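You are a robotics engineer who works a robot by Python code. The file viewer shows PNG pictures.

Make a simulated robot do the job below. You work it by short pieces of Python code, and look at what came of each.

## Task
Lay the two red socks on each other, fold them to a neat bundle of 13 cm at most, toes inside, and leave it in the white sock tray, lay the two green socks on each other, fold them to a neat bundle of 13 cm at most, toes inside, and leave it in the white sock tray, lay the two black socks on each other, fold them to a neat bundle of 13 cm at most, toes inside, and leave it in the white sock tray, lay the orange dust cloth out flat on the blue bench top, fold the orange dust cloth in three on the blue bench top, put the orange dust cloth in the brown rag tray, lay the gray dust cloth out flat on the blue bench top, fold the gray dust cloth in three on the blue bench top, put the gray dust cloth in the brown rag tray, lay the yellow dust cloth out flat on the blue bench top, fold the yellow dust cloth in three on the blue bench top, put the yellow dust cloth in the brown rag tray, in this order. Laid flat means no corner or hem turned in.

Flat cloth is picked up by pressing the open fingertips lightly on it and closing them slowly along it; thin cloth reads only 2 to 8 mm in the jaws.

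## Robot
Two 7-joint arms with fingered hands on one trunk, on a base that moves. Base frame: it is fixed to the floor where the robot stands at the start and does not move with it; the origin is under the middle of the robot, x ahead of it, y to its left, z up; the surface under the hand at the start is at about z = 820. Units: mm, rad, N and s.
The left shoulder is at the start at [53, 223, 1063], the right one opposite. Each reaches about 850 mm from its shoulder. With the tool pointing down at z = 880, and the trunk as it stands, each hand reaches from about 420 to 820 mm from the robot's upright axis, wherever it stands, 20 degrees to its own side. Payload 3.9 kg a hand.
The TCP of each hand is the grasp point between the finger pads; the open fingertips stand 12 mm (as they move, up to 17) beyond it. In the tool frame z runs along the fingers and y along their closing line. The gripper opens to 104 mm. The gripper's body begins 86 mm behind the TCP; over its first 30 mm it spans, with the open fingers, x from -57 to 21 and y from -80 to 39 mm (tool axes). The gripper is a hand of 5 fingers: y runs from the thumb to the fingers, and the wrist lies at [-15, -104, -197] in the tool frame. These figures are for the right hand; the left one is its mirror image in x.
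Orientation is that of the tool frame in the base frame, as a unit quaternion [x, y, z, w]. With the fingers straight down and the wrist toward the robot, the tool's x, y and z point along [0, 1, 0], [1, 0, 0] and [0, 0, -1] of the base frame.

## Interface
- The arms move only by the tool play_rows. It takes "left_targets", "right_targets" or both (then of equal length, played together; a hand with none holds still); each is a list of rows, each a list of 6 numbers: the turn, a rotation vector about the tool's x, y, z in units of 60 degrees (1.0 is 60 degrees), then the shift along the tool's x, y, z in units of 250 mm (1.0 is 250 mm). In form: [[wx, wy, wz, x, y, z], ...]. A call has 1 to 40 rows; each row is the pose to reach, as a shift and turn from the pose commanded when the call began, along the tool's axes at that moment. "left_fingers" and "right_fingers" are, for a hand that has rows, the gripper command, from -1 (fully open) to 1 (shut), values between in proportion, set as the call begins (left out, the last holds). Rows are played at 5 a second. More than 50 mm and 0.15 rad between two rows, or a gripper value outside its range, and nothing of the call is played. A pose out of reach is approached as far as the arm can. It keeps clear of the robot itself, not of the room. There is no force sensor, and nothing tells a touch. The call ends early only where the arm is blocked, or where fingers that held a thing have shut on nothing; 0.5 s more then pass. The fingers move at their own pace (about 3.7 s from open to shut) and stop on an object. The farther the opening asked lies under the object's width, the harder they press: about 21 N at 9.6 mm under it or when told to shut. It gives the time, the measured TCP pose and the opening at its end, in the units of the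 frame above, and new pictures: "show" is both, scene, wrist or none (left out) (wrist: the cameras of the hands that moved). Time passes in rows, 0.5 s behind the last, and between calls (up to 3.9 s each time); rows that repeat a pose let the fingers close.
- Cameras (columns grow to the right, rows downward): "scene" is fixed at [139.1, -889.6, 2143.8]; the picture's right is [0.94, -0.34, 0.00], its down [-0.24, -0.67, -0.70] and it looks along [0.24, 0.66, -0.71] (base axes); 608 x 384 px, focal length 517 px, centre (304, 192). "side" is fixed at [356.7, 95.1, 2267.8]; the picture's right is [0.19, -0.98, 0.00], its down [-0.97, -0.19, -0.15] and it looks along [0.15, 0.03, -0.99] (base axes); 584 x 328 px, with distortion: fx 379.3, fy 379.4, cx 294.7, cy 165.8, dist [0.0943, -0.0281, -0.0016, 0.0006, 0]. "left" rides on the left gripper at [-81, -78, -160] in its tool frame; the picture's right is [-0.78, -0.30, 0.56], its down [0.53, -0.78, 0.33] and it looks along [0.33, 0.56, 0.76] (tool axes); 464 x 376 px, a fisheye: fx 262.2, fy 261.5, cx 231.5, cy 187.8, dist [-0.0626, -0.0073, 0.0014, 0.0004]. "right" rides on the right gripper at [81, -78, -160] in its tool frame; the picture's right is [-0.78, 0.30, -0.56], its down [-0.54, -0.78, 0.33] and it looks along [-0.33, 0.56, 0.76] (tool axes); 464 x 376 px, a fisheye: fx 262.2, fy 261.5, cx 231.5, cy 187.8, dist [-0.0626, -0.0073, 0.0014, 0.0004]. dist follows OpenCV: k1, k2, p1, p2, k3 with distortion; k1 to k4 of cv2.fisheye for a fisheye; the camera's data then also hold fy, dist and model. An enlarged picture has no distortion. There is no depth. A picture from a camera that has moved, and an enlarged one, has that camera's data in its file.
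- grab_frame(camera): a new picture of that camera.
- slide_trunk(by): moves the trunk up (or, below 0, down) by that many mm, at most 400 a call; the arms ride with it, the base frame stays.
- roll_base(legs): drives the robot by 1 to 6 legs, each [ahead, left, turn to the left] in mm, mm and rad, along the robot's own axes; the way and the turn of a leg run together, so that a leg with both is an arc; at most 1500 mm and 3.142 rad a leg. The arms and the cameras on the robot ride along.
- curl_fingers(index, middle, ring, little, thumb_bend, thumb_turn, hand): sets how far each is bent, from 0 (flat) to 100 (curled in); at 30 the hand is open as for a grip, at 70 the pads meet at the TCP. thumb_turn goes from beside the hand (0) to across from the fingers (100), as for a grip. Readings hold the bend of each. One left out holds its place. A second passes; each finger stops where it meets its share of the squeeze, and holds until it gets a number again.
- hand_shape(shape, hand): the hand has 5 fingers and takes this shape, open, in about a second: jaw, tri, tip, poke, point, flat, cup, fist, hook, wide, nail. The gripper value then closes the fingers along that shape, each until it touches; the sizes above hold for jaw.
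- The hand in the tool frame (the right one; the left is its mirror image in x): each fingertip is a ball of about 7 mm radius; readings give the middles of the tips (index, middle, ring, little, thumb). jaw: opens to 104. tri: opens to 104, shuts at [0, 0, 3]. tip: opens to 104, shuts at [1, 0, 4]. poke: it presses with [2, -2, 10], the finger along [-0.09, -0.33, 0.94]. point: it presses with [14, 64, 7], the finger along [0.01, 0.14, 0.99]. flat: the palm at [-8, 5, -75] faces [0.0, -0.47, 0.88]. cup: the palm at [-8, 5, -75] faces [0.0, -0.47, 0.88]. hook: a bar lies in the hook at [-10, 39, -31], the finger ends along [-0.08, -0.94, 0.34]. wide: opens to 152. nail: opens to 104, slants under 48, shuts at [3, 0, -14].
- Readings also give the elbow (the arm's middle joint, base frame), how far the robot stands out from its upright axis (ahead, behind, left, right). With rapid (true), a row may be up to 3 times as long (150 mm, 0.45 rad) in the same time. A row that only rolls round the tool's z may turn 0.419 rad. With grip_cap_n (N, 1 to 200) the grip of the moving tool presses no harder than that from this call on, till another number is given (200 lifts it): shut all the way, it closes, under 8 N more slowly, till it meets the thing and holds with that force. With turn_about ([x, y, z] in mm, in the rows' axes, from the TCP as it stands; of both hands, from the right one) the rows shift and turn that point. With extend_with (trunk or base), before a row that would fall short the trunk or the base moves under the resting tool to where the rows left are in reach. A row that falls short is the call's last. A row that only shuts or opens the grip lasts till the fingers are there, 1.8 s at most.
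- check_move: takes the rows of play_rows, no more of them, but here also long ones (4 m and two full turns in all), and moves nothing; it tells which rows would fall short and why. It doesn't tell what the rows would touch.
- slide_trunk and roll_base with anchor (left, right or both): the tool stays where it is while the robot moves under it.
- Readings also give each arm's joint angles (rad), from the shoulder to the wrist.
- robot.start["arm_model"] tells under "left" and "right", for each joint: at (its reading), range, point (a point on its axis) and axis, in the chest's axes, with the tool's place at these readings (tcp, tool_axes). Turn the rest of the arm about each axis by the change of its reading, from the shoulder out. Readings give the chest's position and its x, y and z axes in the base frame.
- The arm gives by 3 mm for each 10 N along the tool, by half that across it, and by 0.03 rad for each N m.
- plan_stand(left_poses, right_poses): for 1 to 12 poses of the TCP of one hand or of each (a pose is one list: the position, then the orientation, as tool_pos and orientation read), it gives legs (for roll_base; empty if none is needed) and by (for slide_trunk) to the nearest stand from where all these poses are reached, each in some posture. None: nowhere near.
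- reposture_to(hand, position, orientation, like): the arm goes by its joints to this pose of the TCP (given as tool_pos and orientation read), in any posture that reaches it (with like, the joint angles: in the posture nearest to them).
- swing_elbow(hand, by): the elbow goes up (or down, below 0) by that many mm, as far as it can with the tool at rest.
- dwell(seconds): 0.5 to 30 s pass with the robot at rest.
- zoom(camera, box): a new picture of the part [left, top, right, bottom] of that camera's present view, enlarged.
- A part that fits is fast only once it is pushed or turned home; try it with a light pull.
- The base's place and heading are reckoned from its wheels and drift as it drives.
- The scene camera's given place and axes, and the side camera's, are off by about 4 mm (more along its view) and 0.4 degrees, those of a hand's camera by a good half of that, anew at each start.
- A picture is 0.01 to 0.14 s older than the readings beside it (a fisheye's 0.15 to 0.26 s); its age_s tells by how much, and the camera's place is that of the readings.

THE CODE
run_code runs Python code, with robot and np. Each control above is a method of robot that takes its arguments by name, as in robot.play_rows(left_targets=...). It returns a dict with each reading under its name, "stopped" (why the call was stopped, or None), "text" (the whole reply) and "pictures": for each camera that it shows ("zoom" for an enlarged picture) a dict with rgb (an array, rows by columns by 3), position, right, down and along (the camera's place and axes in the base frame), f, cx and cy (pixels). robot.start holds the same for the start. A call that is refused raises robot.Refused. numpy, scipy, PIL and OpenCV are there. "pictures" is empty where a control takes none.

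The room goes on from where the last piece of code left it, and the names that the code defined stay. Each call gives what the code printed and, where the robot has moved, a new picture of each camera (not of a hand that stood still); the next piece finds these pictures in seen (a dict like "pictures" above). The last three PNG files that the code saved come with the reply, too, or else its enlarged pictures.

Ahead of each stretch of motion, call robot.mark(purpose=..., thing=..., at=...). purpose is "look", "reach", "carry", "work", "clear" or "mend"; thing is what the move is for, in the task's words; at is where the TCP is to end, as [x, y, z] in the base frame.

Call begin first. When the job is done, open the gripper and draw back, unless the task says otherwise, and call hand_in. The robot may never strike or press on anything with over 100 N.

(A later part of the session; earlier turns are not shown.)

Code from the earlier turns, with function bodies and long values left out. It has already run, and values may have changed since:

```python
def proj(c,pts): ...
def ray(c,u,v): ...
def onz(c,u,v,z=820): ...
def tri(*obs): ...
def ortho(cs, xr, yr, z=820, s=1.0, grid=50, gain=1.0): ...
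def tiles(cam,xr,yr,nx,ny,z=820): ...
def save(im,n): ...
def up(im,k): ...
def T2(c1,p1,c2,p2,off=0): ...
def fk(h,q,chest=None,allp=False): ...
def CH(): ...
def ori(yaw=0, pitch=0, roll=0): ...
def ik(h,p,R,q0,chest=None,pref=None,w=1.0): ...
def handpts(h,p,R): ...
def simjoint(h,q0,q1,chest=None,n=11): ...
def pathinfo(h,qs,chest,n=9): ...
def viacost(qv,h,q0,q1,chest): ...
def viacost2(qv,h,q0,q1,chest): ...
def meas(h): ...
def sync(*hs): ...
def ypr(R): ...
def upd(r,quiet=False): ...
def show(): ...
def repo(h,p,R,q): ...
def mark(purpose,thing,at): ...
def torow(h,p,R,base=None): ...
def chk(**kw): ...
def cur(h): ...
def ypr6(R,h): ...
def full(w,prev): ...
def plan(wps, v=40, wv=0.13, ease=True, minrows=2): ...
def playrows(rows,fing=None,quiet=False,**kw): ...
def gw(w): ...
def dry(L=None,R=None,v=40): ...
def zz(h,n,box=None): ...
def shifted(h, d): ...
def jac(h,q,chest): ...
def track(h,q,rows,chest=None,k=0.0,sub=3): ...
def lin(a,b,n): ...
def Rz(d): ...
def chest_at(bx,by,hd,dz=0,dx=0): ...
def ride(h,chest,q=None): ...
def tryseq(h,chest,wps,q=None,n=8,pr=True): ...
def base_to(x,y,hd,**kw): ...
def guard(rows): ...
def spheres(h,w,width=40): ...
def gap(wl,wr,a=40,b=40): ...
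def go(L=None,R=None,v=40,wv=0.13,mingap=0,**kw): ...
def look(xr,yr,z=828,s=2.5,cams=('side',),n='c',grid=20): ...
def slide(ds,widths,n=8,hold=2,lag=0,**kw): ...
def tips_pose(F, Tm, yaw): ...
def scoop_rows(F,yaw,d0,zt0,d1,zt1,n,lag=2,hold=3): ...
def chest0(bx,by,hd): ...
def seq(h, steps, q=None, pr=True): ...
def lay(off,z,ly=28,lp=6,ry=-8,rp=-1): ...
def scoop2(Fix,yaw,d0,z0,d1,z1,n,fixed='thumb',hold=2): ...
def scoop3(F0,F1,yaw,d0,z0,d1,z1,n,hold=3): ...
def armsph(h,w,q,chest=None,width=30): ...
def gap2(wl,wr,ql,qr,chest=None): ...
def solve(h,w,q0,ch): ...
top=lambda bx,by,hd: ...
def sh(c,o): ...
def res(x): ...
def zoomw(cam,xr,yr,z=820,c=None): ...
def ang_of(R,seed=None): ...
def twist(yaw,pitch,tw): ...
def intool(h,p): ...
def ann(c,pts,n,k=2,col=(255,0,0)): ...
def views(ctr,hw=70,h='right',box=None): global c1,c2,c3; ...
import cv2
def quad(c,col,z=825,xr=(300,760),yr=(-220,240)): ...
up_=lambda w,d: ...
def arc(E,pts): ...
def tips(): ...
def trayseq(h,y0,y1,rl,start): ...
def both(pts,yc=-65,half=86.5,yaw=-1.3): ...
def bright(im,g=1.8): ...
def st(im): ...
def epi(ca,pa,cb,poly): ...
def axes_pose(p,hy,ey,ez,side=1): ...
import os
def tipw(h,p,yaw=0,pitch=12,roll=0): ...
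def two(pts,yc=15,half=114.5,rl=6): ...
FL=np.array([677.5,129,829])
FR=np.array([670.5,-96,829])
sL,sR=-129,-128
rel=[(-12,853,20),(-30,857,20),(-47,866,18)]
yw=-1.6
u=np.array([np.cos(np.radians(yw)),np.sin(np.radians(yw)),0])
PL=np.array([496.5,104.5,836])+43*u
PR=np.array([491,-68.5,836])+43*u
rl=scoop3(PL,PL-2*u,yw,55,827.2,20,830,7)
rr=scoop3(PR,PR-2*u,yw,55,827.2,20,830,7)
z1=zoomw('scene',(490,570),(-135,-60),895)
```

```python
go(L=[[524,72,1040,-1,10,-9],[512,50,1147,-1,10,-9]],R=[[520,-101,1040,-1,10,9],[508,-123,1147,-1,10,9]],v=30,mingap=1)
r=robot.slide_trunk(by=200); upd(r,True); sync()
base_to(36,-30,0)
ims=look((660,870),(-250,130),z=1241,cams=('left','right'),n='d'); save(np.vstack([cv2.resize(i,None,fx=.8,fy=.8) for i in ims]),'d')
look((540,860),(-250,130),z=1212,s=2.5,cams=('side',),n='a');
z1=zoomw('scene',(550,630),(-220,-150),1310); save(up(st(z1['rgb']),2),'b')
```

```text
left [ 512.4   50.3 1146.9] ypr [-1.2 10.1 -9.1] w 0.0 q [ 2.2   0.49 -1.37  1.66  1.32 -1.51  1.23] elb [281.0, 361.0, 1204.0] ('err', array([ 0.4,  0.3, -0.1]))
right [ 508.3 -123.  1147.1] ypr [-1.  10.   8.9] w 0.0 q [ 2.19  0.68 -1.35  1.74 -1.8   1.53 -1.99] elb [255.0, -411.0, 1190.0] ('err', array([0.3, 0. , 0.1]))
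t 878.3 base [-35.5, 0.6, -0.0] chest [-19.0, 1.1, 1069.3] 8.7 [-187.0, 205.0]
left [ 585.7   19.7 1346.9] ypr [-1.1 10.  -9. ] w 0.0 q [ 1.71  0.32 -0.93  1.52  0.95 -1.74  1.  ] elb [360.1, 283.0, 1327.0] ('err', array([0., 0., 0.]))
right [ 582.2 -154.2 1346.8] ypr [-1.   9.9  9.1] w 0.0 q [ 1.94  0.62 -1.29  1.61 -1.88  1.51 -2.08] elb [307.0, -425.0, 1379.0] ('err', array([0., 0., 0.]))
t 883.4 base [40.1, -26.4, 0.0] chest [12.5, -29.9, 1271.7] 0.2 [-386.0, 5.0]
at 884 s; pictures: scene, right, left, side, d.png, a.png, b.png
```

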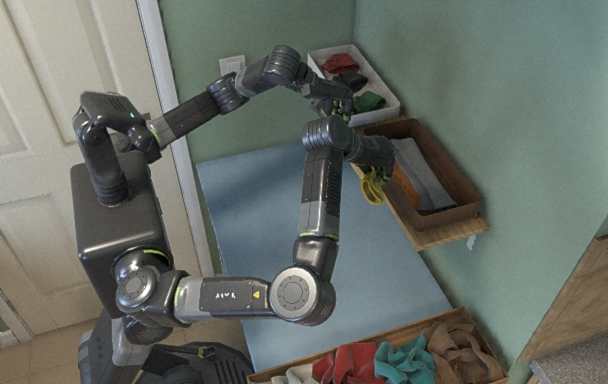

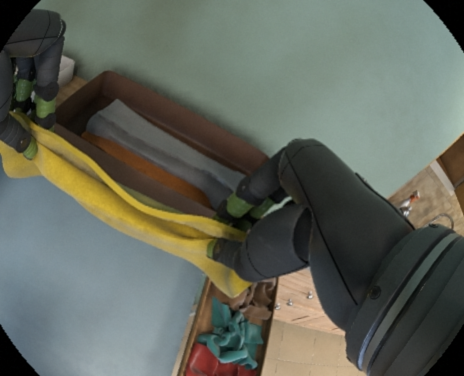

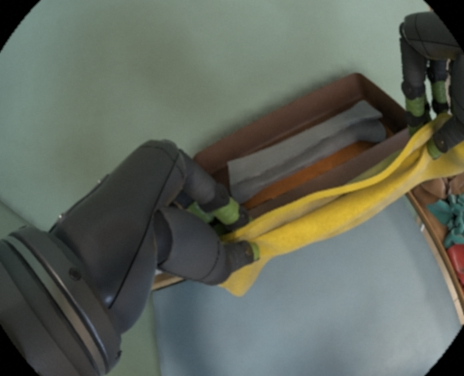

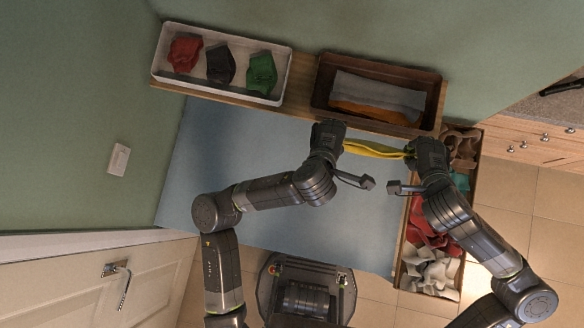

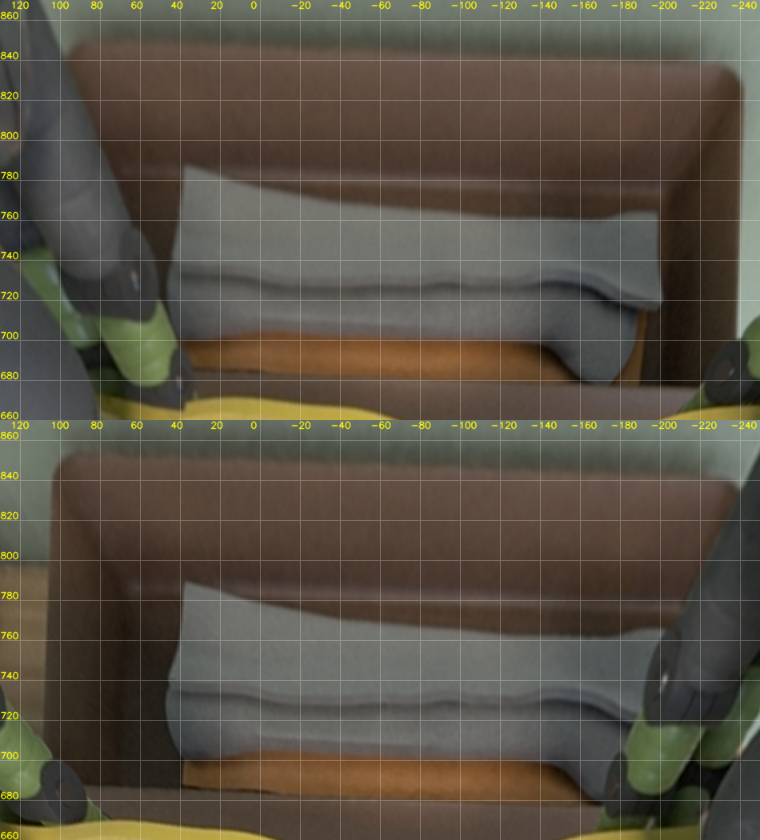

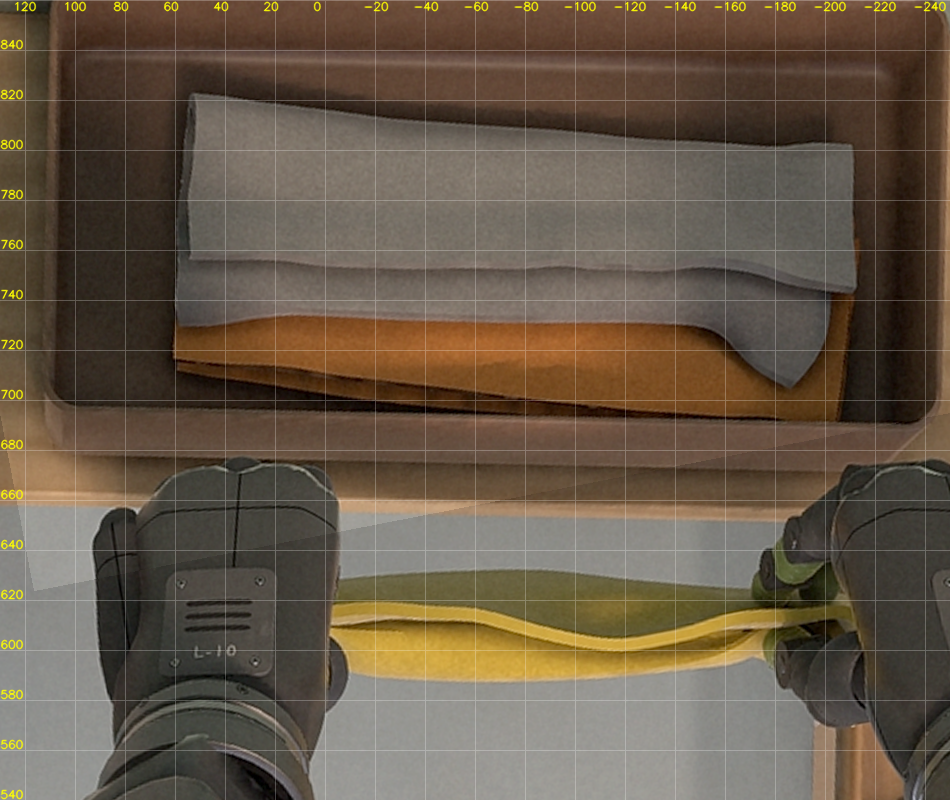

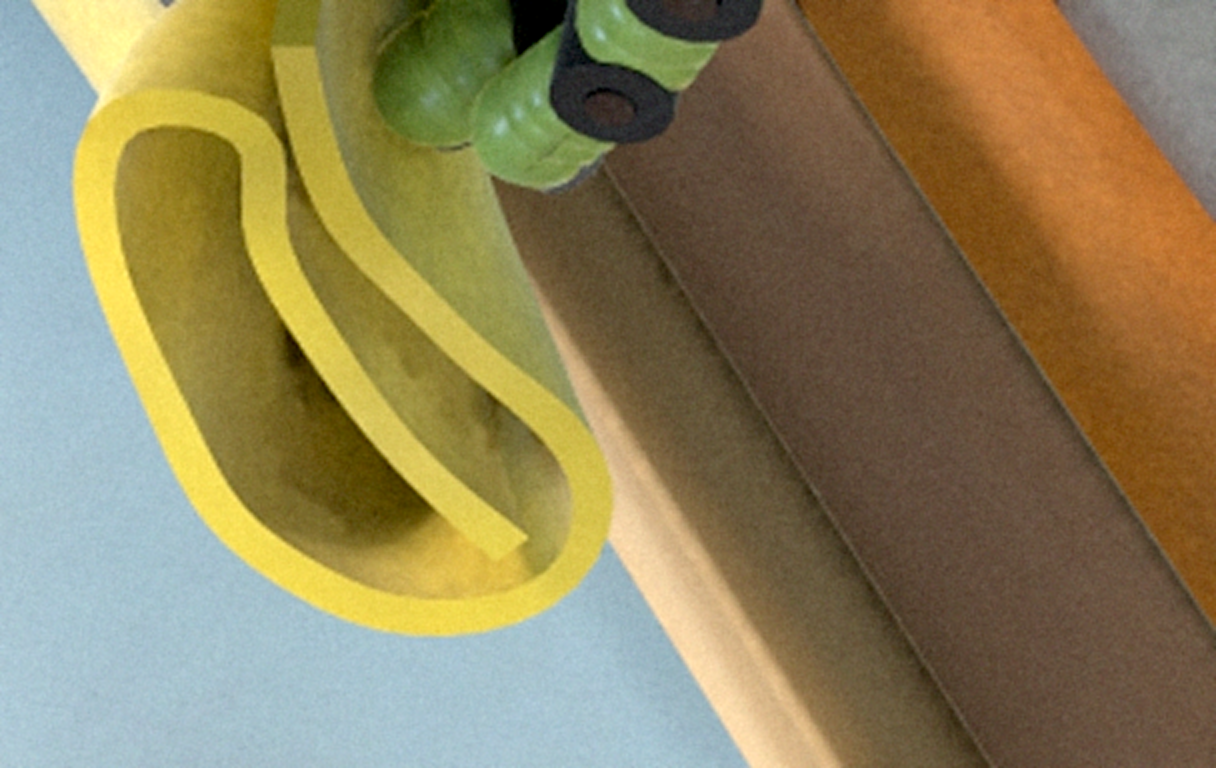

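```python
mark('carry','yellow dust cloth',[747,-72,1236])
go(**both([(700,1350,17),(772,1325,23),(788,1284,24),(779,1262,22),(763,1246,17),(748,1236,12)],yc=-72,yaw=-2.3),v=[28,22,14,9,8,7])
tips()
look((660,870),(-250,130),z=1218,s=2.5,cams=('side',),n='a');
z1=zoomw('scene',(700,830),(-225,-130),1220); save(up(st(z1['rgb']),2),'b')
zl=zz('left','c',[170,80,464,320]);
```

```text
left [ 752.1   14.6 1236.4] ypr [-2.2 12.  -9.8] w 0.0 q [ 1.58  0.13 -1.01  0.87  0.81 -1.21  0.69] elb [375.0, 220.0, 1286.9] ('err', array([0.6, 0.2, 0.4]))
right [ 744.5 -158.3 1237. ] ypr [-2.4 12.   9.4] w 0.0 q [ 1.73  0.4  -1.4   1.05 -2.04  1.11 -2.31] elb [355.0, -360.0, 1324.0] ('err', array([-0. ,  0.1,  1. ]))
t 888.8 base [39.8, -26.3, 0.0] chest [12.5, -29.4, 1271.5] 0.2 [-386.0, 5.0]
left [[755.8, 7.1, 1234.5], [757.4, 25.0, 1231.8], [750.3, 41.8, 1231.7], [752.0, 59.3, 1241.1], [739.1, 12.6, 1229.9]]
right [[752.0, -153.5, 1234.2], [751.9, -168.8, 1233.0], [741.6, -184.4, 1233.4], [742.7, -203.1, 1242.3], [733.1, -157.0, 1231.3]]
at 889 s; pictures: scene, right, left, side, a.png, b.png, c.png
```

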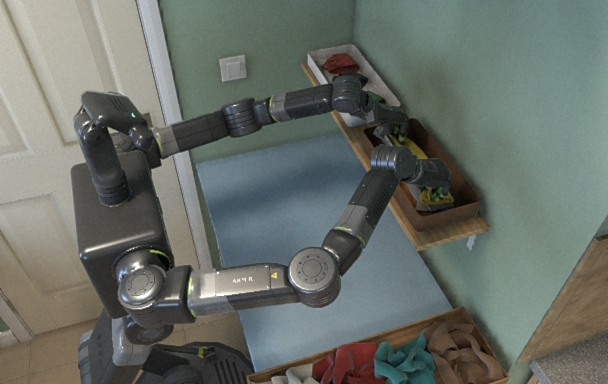

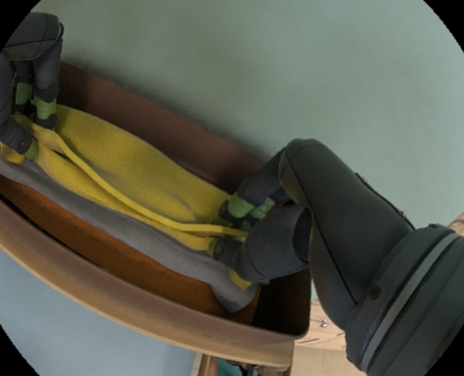

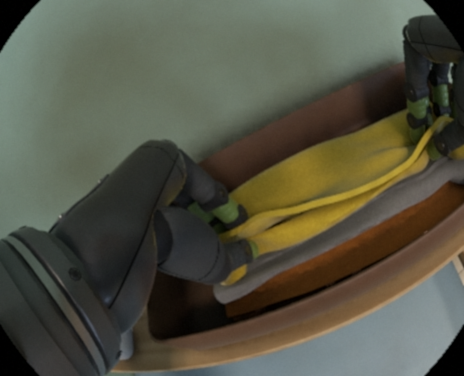

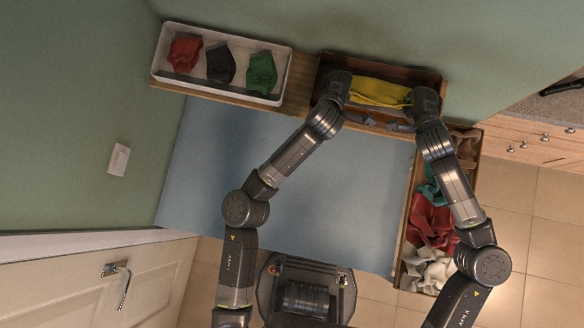

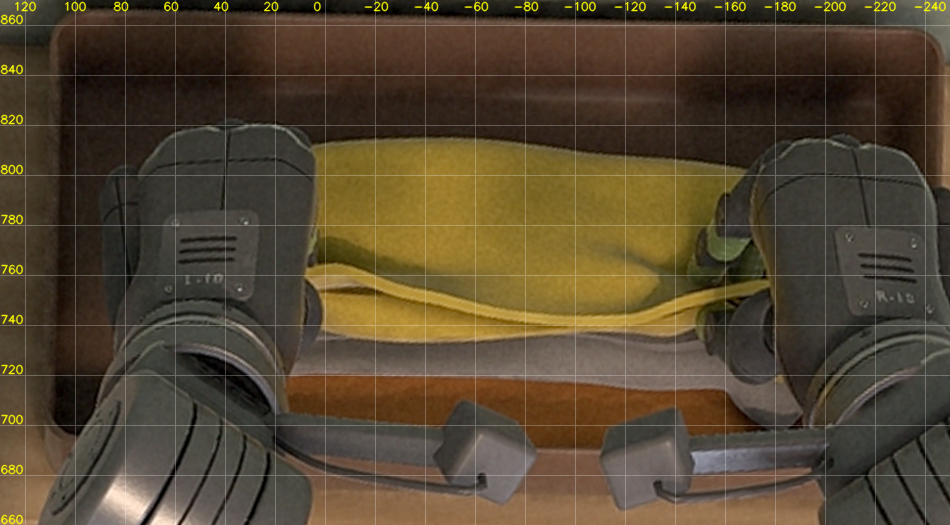

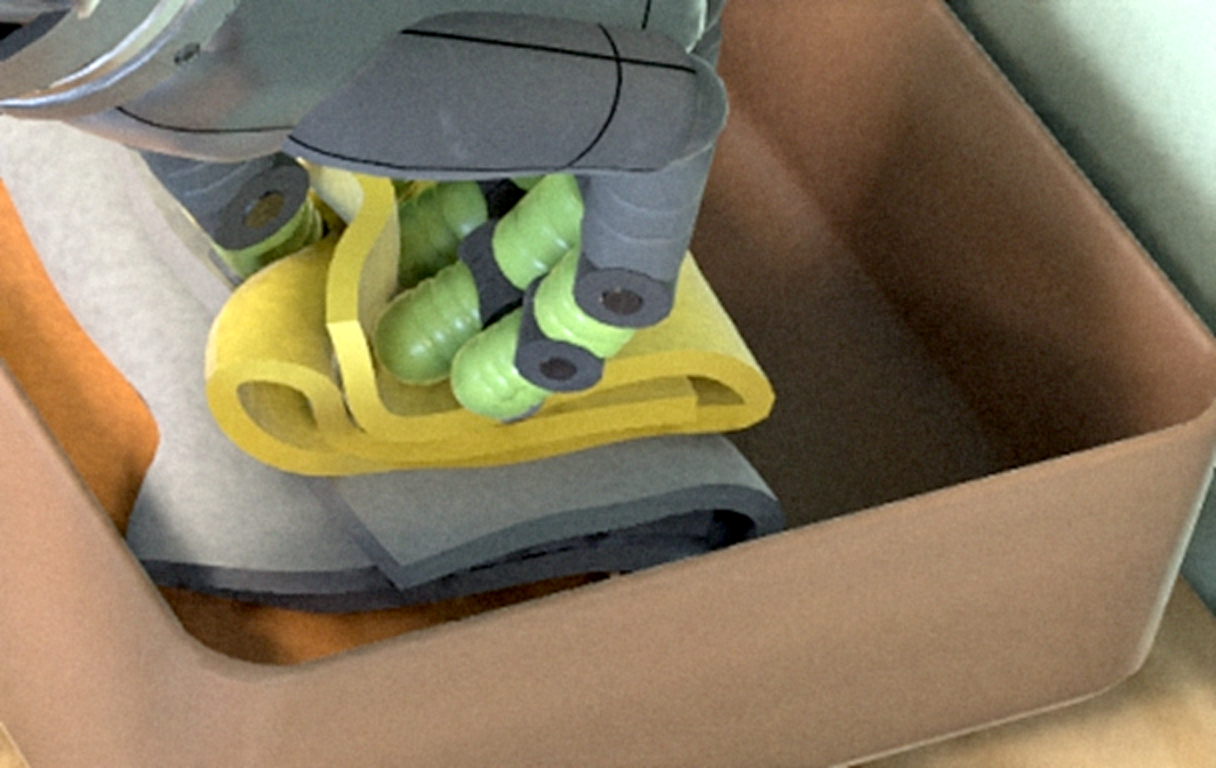

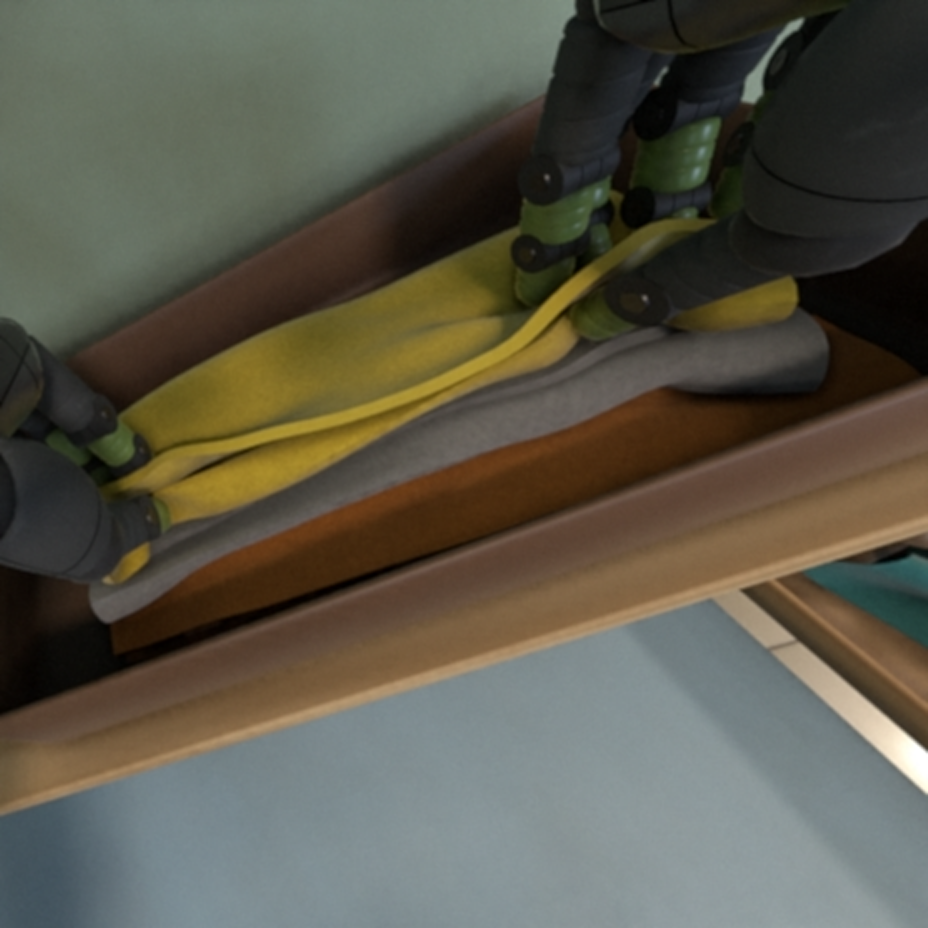

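```python
mark('clear','yellow dust cloth',[520,-70,1320])
go(**both([(740,1241,9),(733,1255,6),(727,1278,5),(718,1308,6)],yc=-72,yaw=-2.3),v=[2.6,5,9,14],wl=28,wr=28,quiet=True)
go(L=[[650,40,1322,-1,8,-9],[520,110,1320,0,10,-9]],R=[[645,-180,1322,-1,8,9],[510,-215,1320,0,10,9]],v=30,wl=80,wr=80,mingap=1)
ims=look((670,850),(-240,100),z=1220,s=3,cams=('side','scene','left','right'),n='z',grid=20)
save(np.vstack([ims[0],ims[1]]),'a'); save(np.vstack([ims[2],ims[3]]),'b'); os.remove('z.png')
z1=zoomw('scene',(670,860),(-250,120),1215); save(up(z1['rgb'],2),'c')
```

```text
left [ 520.3  110.9 1319.6] ypr [ 0.   9.8 -9.2] w 81.2 q [ 1.63  0.65 -0.87  1.89  1.1  -1.79  1.08] elb [317.0, 380.0, 1300.0] ('err', array([ 0.3,  0.9, -0.4]))
right [ 508.7 -214.2 1319.7] ypr [-0.4  9.9  8.8] w 77.5 q [ 1.92  0.9  -1.25  1.94 -1.81  1.53 -2.04] elb [252.0, -497.0, 1353.0] ('err', array([-1.3,  0.8, -0.3]))
t 895.2 base [39.8, -26.3, 0.0] chest [10.4, -29.4, 1271.9] 0.1 [-386.0, 5.0]
at 895 s; pictures: scene, right, left, side, a.png, b.png, c.png
```

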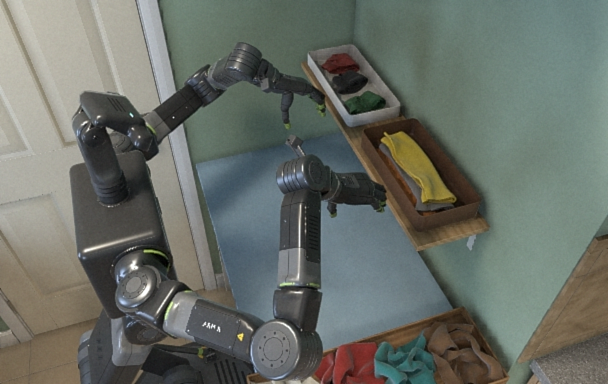

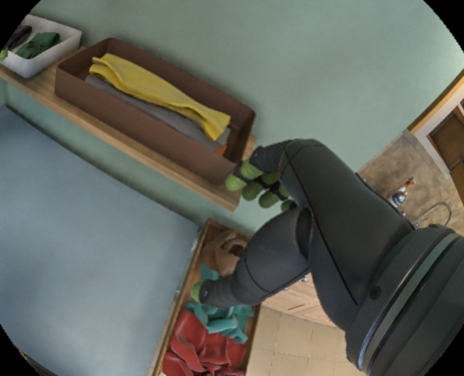

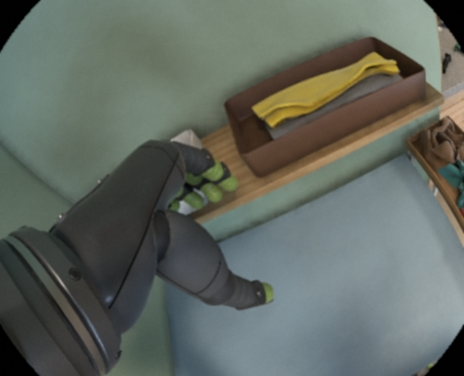

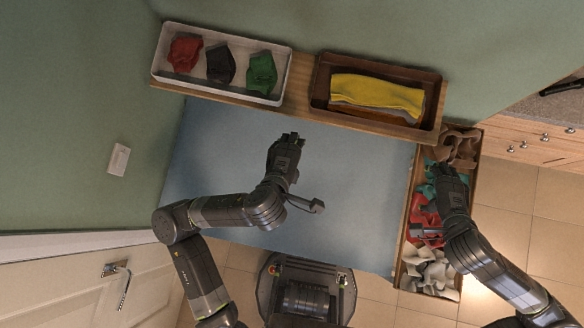

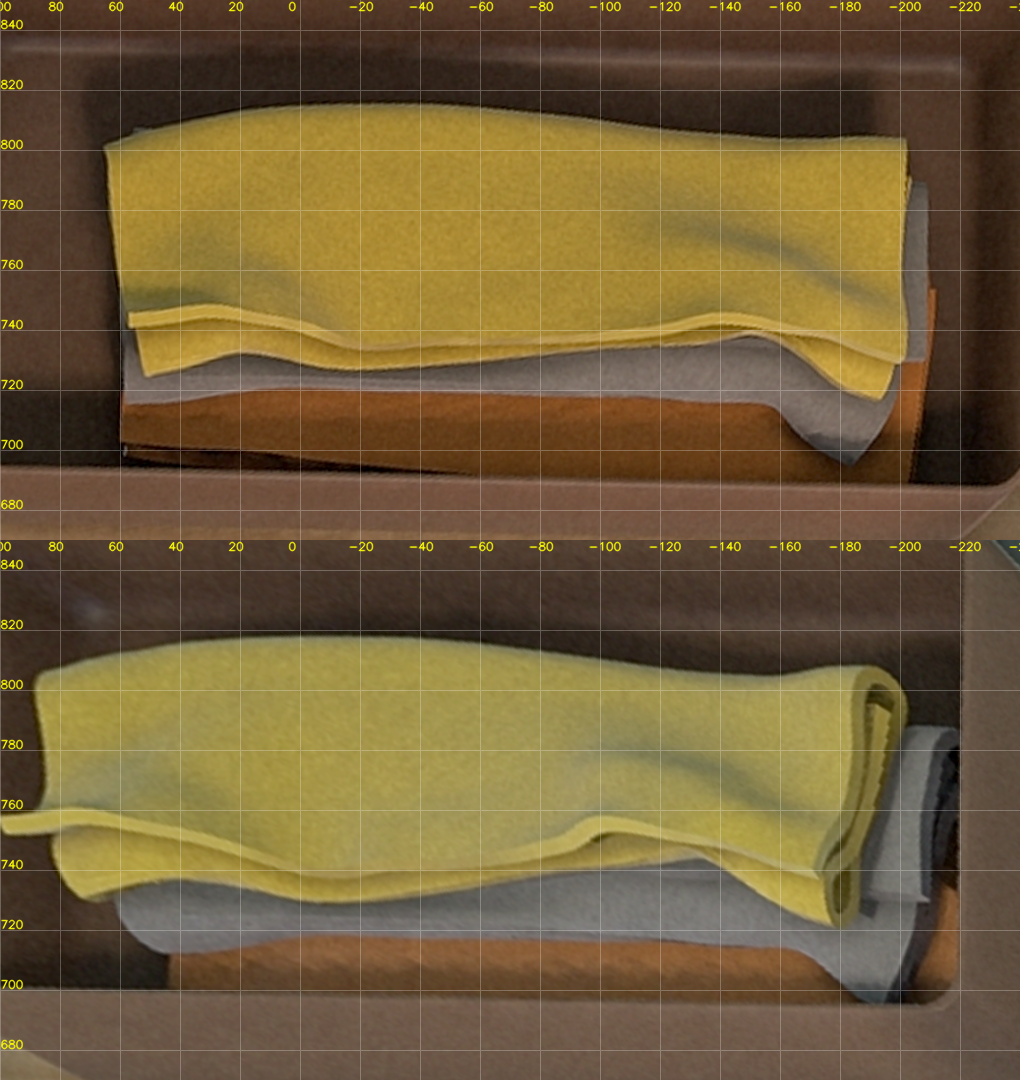

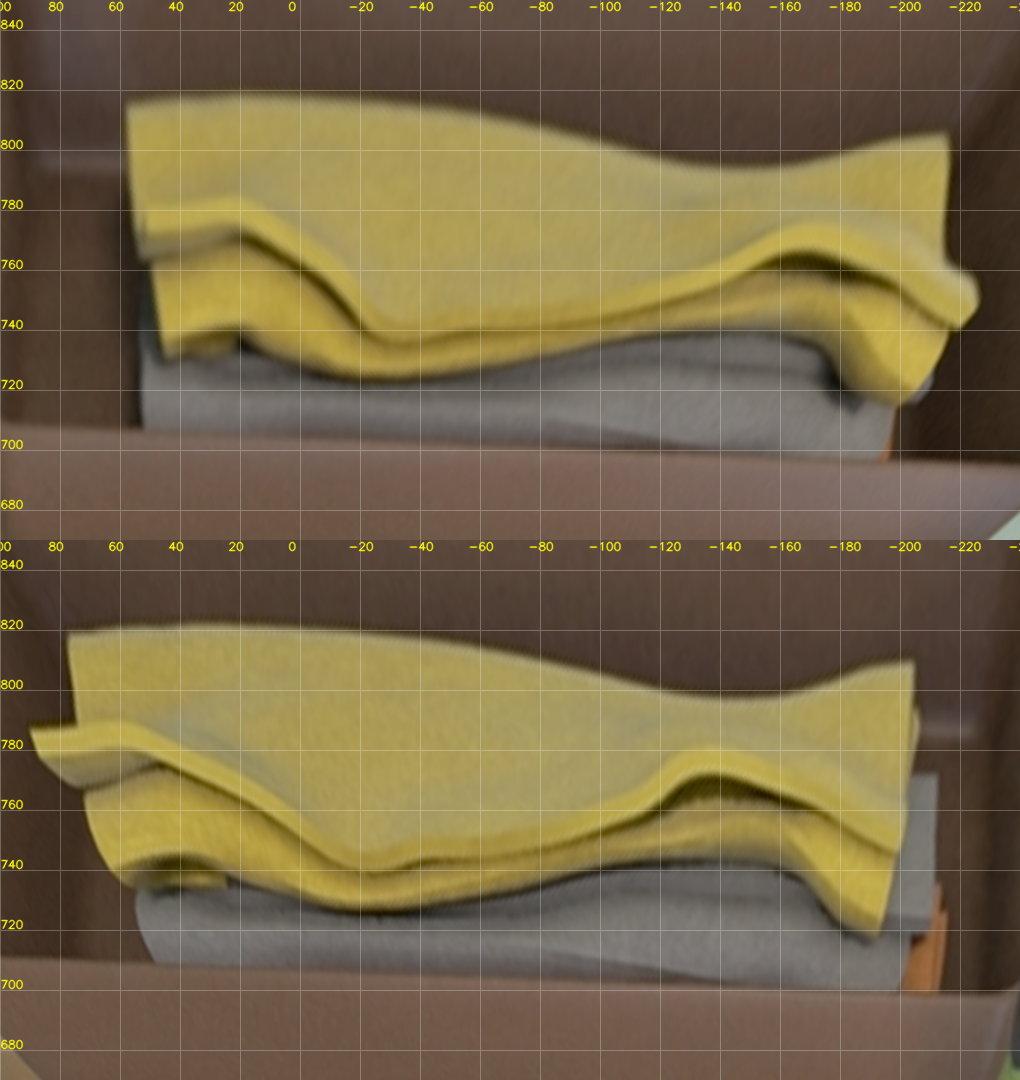

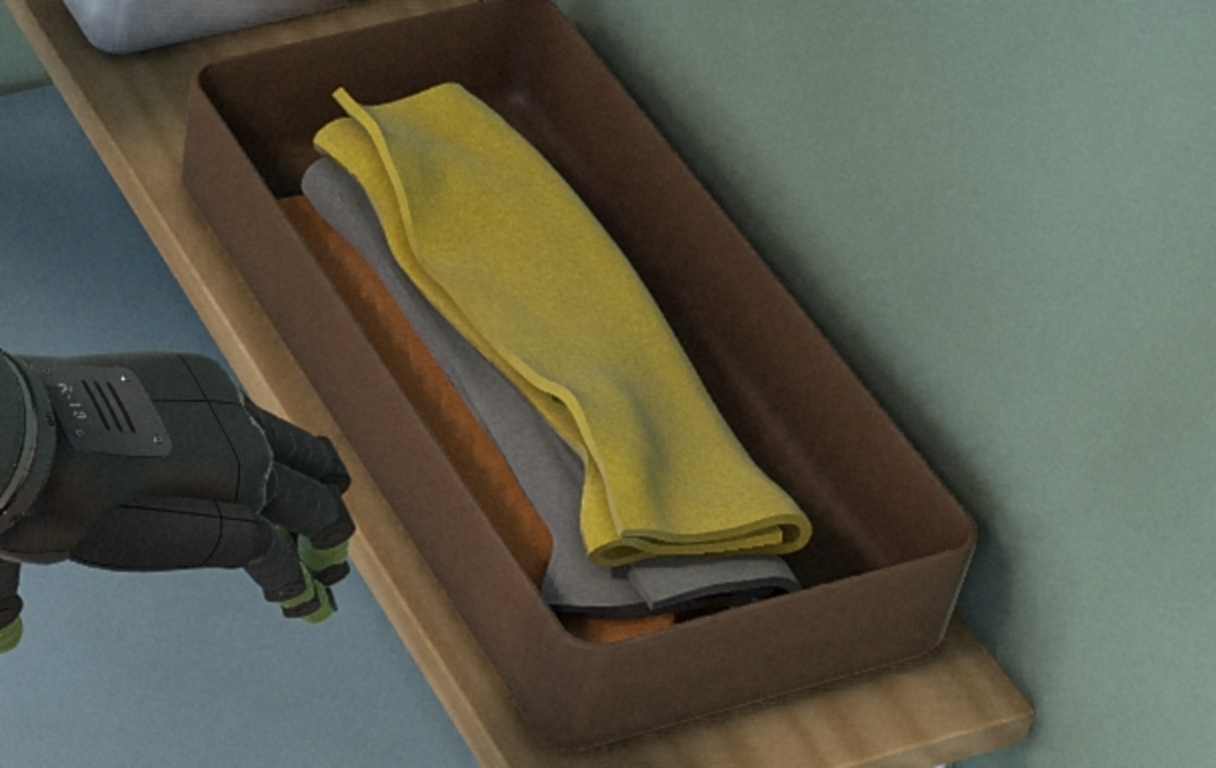

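```python
def thw(p,roll,pitch=14,yaw=-2): return [*(np.array(p,float)-ori(yaw,pitch,roll)@[0,-30,2.5]),yaw,pitch,roll]
mark('mend','yellow dust cloth',[776,-64,1240])
go(L=[thw((640,40,1300),-9),thw((706,26,1268),-10),thw((718,26,1243),-10)],R=[thw((640,-165,1300),9),thw((708,-151,1268),10),thw((721,-151,1243),10)],v=[30,20,9],wl=45,wr=45,mingap=2)
tips()
z1=zoomw('scene',(700,830),(-225,-130),1225); save(up(st(z1['rgb']),2),'a')
zl=zz('left','b',[190,80,464,320]); zr=zz('right','c',[0,80,274,320]);
```

```text
left [ 746.5   27.1 1252. ] ypr [-2.  14.  -9.9] w 44.6 q [ 1.59  0.19 -1.04  0.96  0.82 -1.22  0.73] elb [373.0, 240.0, 1290.0] ('err', array([-0. ,  0.4, -0.5]))
right [ 748.6 -153.1 1252.4] ypr [-1.8 13.9  9.7] w 44.6 q [ 1.74  0.38 -1.38  1.03 -2.06  1.1  -2.31] elb [356.0, -355.0, 1328.0] ('err', array([-0.8,  0.6, -0.1]))
t 898.4 base [39.8, -26.3, 0.0] chest [12.5, -29.4, 1272.1] 0.2 [-386.0, 5.0]
left [[776.2, 20.8, 1256.7], [775.6, 38.3, 1253.9], [776.8, 55.4, 1254.0], [776.1, 72.0, 1263.5], [718.4, 26.5, 1241.7]]
right [[777.3, -148.9, 1256.5], [777.3, -165.7, 1254.0], [776.7, -182.4, 1254.5], [775.2, -199.7, 1264.7], [719.4, -151.0, 1242.3]]
at 898 s; pictures: scene, right, left, side, a.png, b.png, c.png
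```

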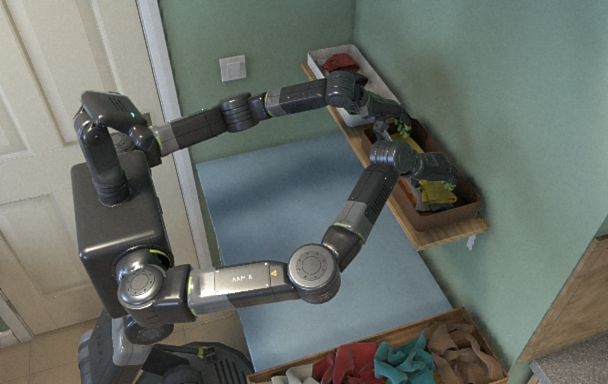

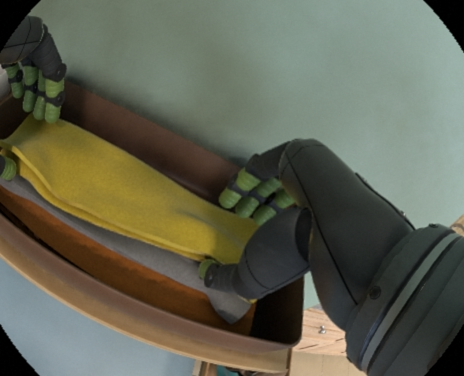

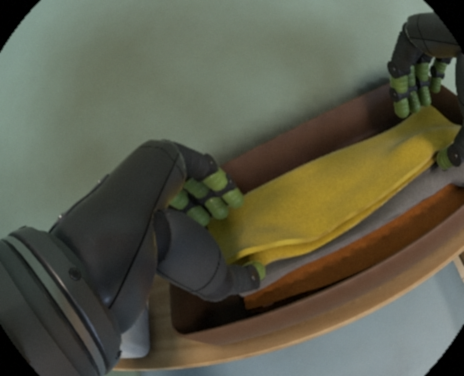

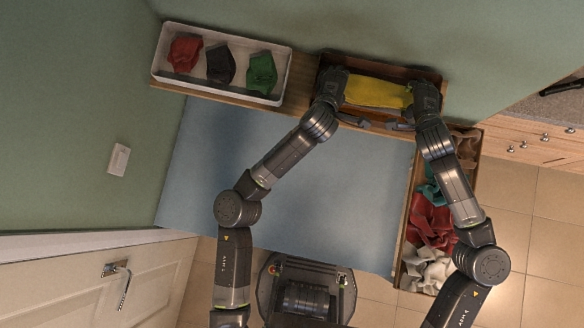

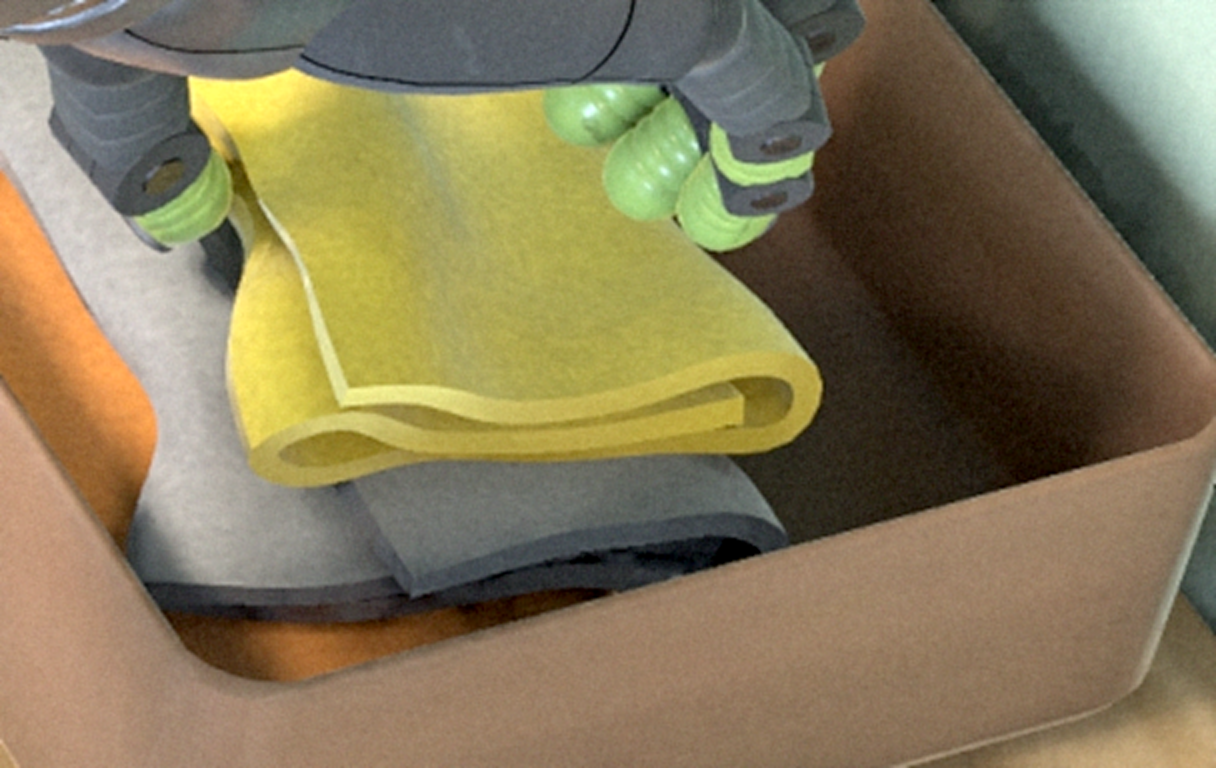

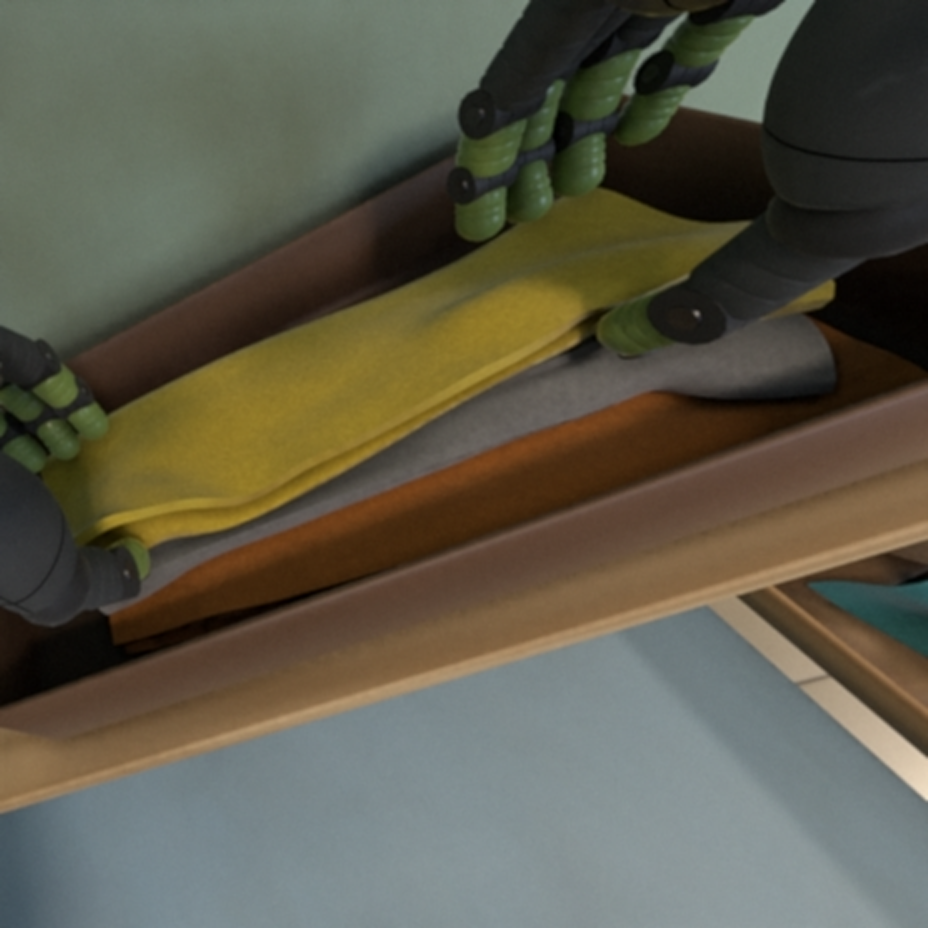

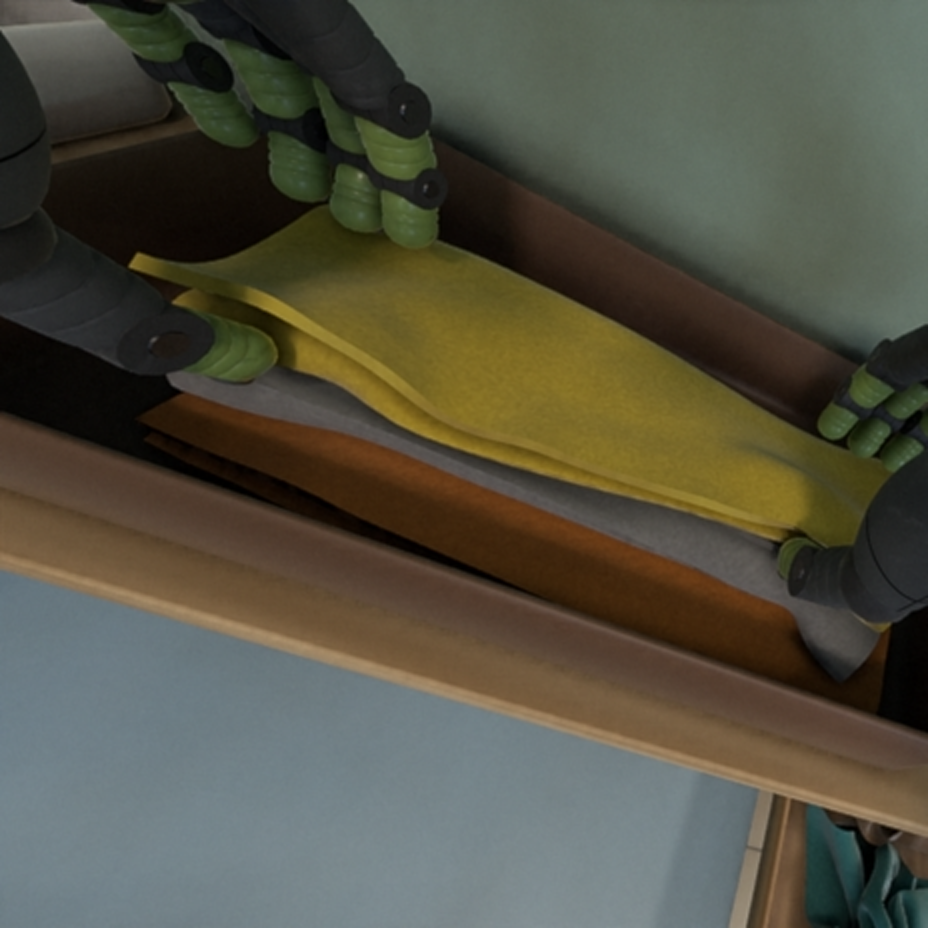

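```python
ims=look((690,840),(-230,90),z=1230,s=3.2,cams=('scene','left','right'),n='z',grid=20)
save(np.vstack(ims[1:]),'b'); save(ims[0],'a'); os.remove('z.png')
for c in ('left','right'): print(c, np.round(robot.grab_frame(camera=c)['pictures'][c]['position'],1))
```

```text
left [ 630.1  -25.8 1399.4]
right [ 636.   -92.8 1400.9]
at 898 s; pictures: b.png, a.png
```

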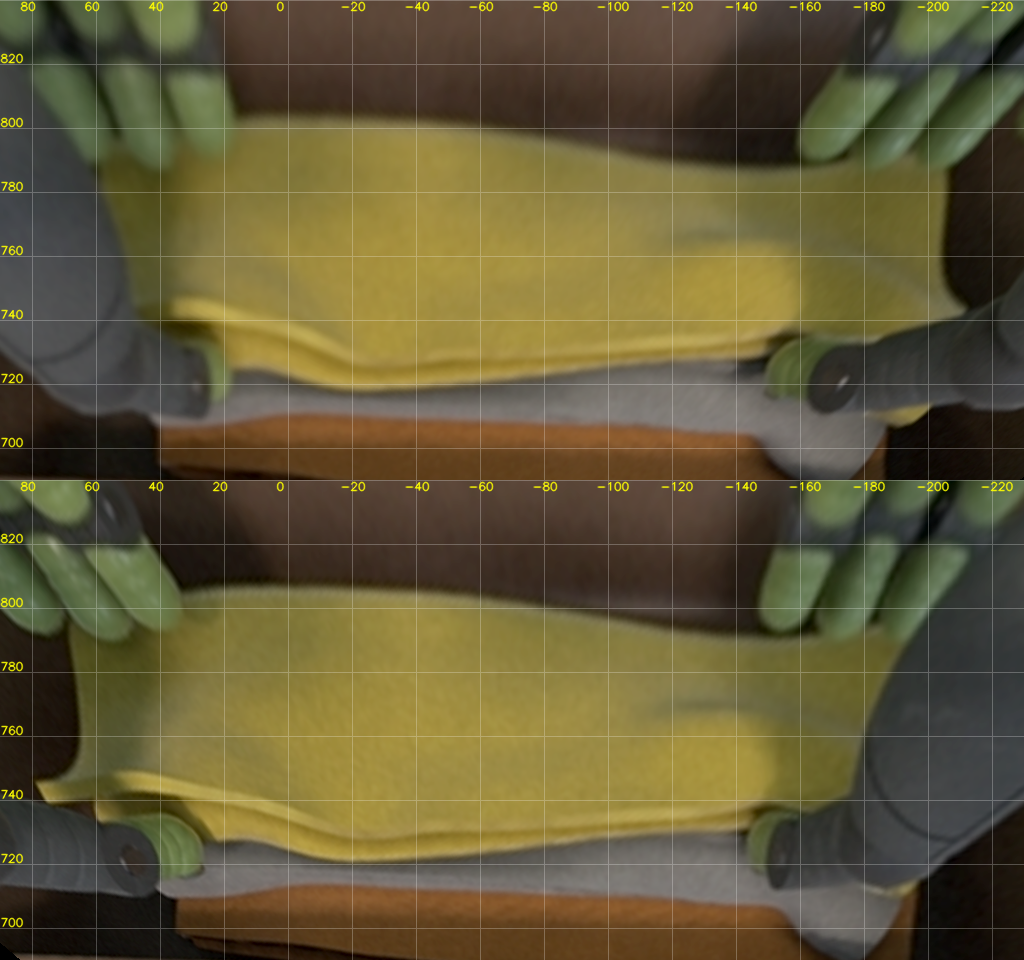

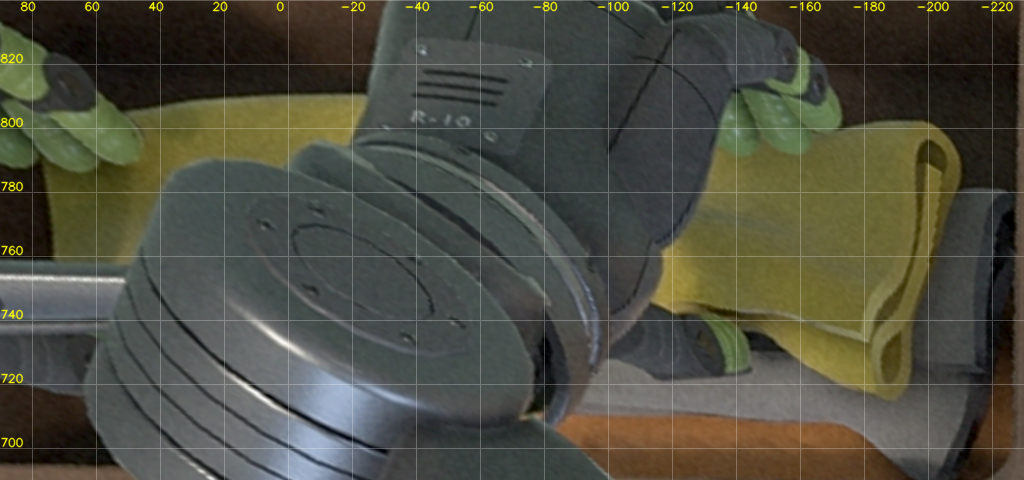

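```python
go(L=[thw((729,31,1241),-10),thw((738,33,1236),-10),thw((743,33,1231),-10)],R=[thw((719,-153,1252),10),thw((716,-157,1264),10),thw((712,-160,1276),10)],v=4,mingap=2,quiet=True)
tips()
zr=zz('right','c',[0,80,200,260]);
mark('clear','yellow dust cloth',[520,-60,1320])
go(L=[thw((741,33,1250),-10),thw((728,36,1290),-10),[620,70,1320,0,12,-9],[520,110,1320,0,10,-9]],R=[thw((706,-163,1284),10),thw((690,-170,1300),10),[610,-195,1320,0,12,9],[510,-215,1320,0,10,9]],v=[6,14,26,30],mingap=2)
ims=look((670,850),(-240,100),z=1220,s=3,cams=('side','scene','left','right'),n='z',grid=20)
save(np.vstack([ims[0],ims[2]]),'a'); os.remove('z.png')
z1=zoomw('scene',(670,860),(-250,120),1215); save(up(z1['rgb'],2),'b')
```

```text
left [[800.8, 28.2, 1245.8], [800.2, 45.7, 1243.0], [801.4, 62.8, 1243.1], [800.7, 79.4, 1252.6], [741.6, 34.0, 1231.5]]
right [[768.3, -157.8, 1289.3], [768.3, -174.5, 1286.9], [767.6, -191.2, 1287.3], [766.1, -208.6, 1297.5], [710.4, -159.8, 1275.3]]
left [ 520.2  110.7 1319.6] ypr [ 0.1 10.2 -8.9] w 45.2 q [ 1.63  0.65 -0.88  1.9   1.1  -1.8   1.08] elb [317.0, 380.0, 1302.0] ('err', array([ 0.2,  0.7, -0.4]))
right [ 509.4 -213.9 1319.6] ypr [-0.2 10.1  9. ] w 44.6 q [ 1.91  0.9  -1.24  1.94 -1.81  1.54 -2.04] elb [253.0, -497.0, 1351.0] ('err', array([-0.6,  1.1, -0.4]))
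t 905.1 base [39.8, -26.3, 0.0] chest [10.9, -29.5, 1271.2] 0.1 [-386.0, 5.0]
at 905 s; pictures: scene, right, left, side, c.png, a.png, b.png
```

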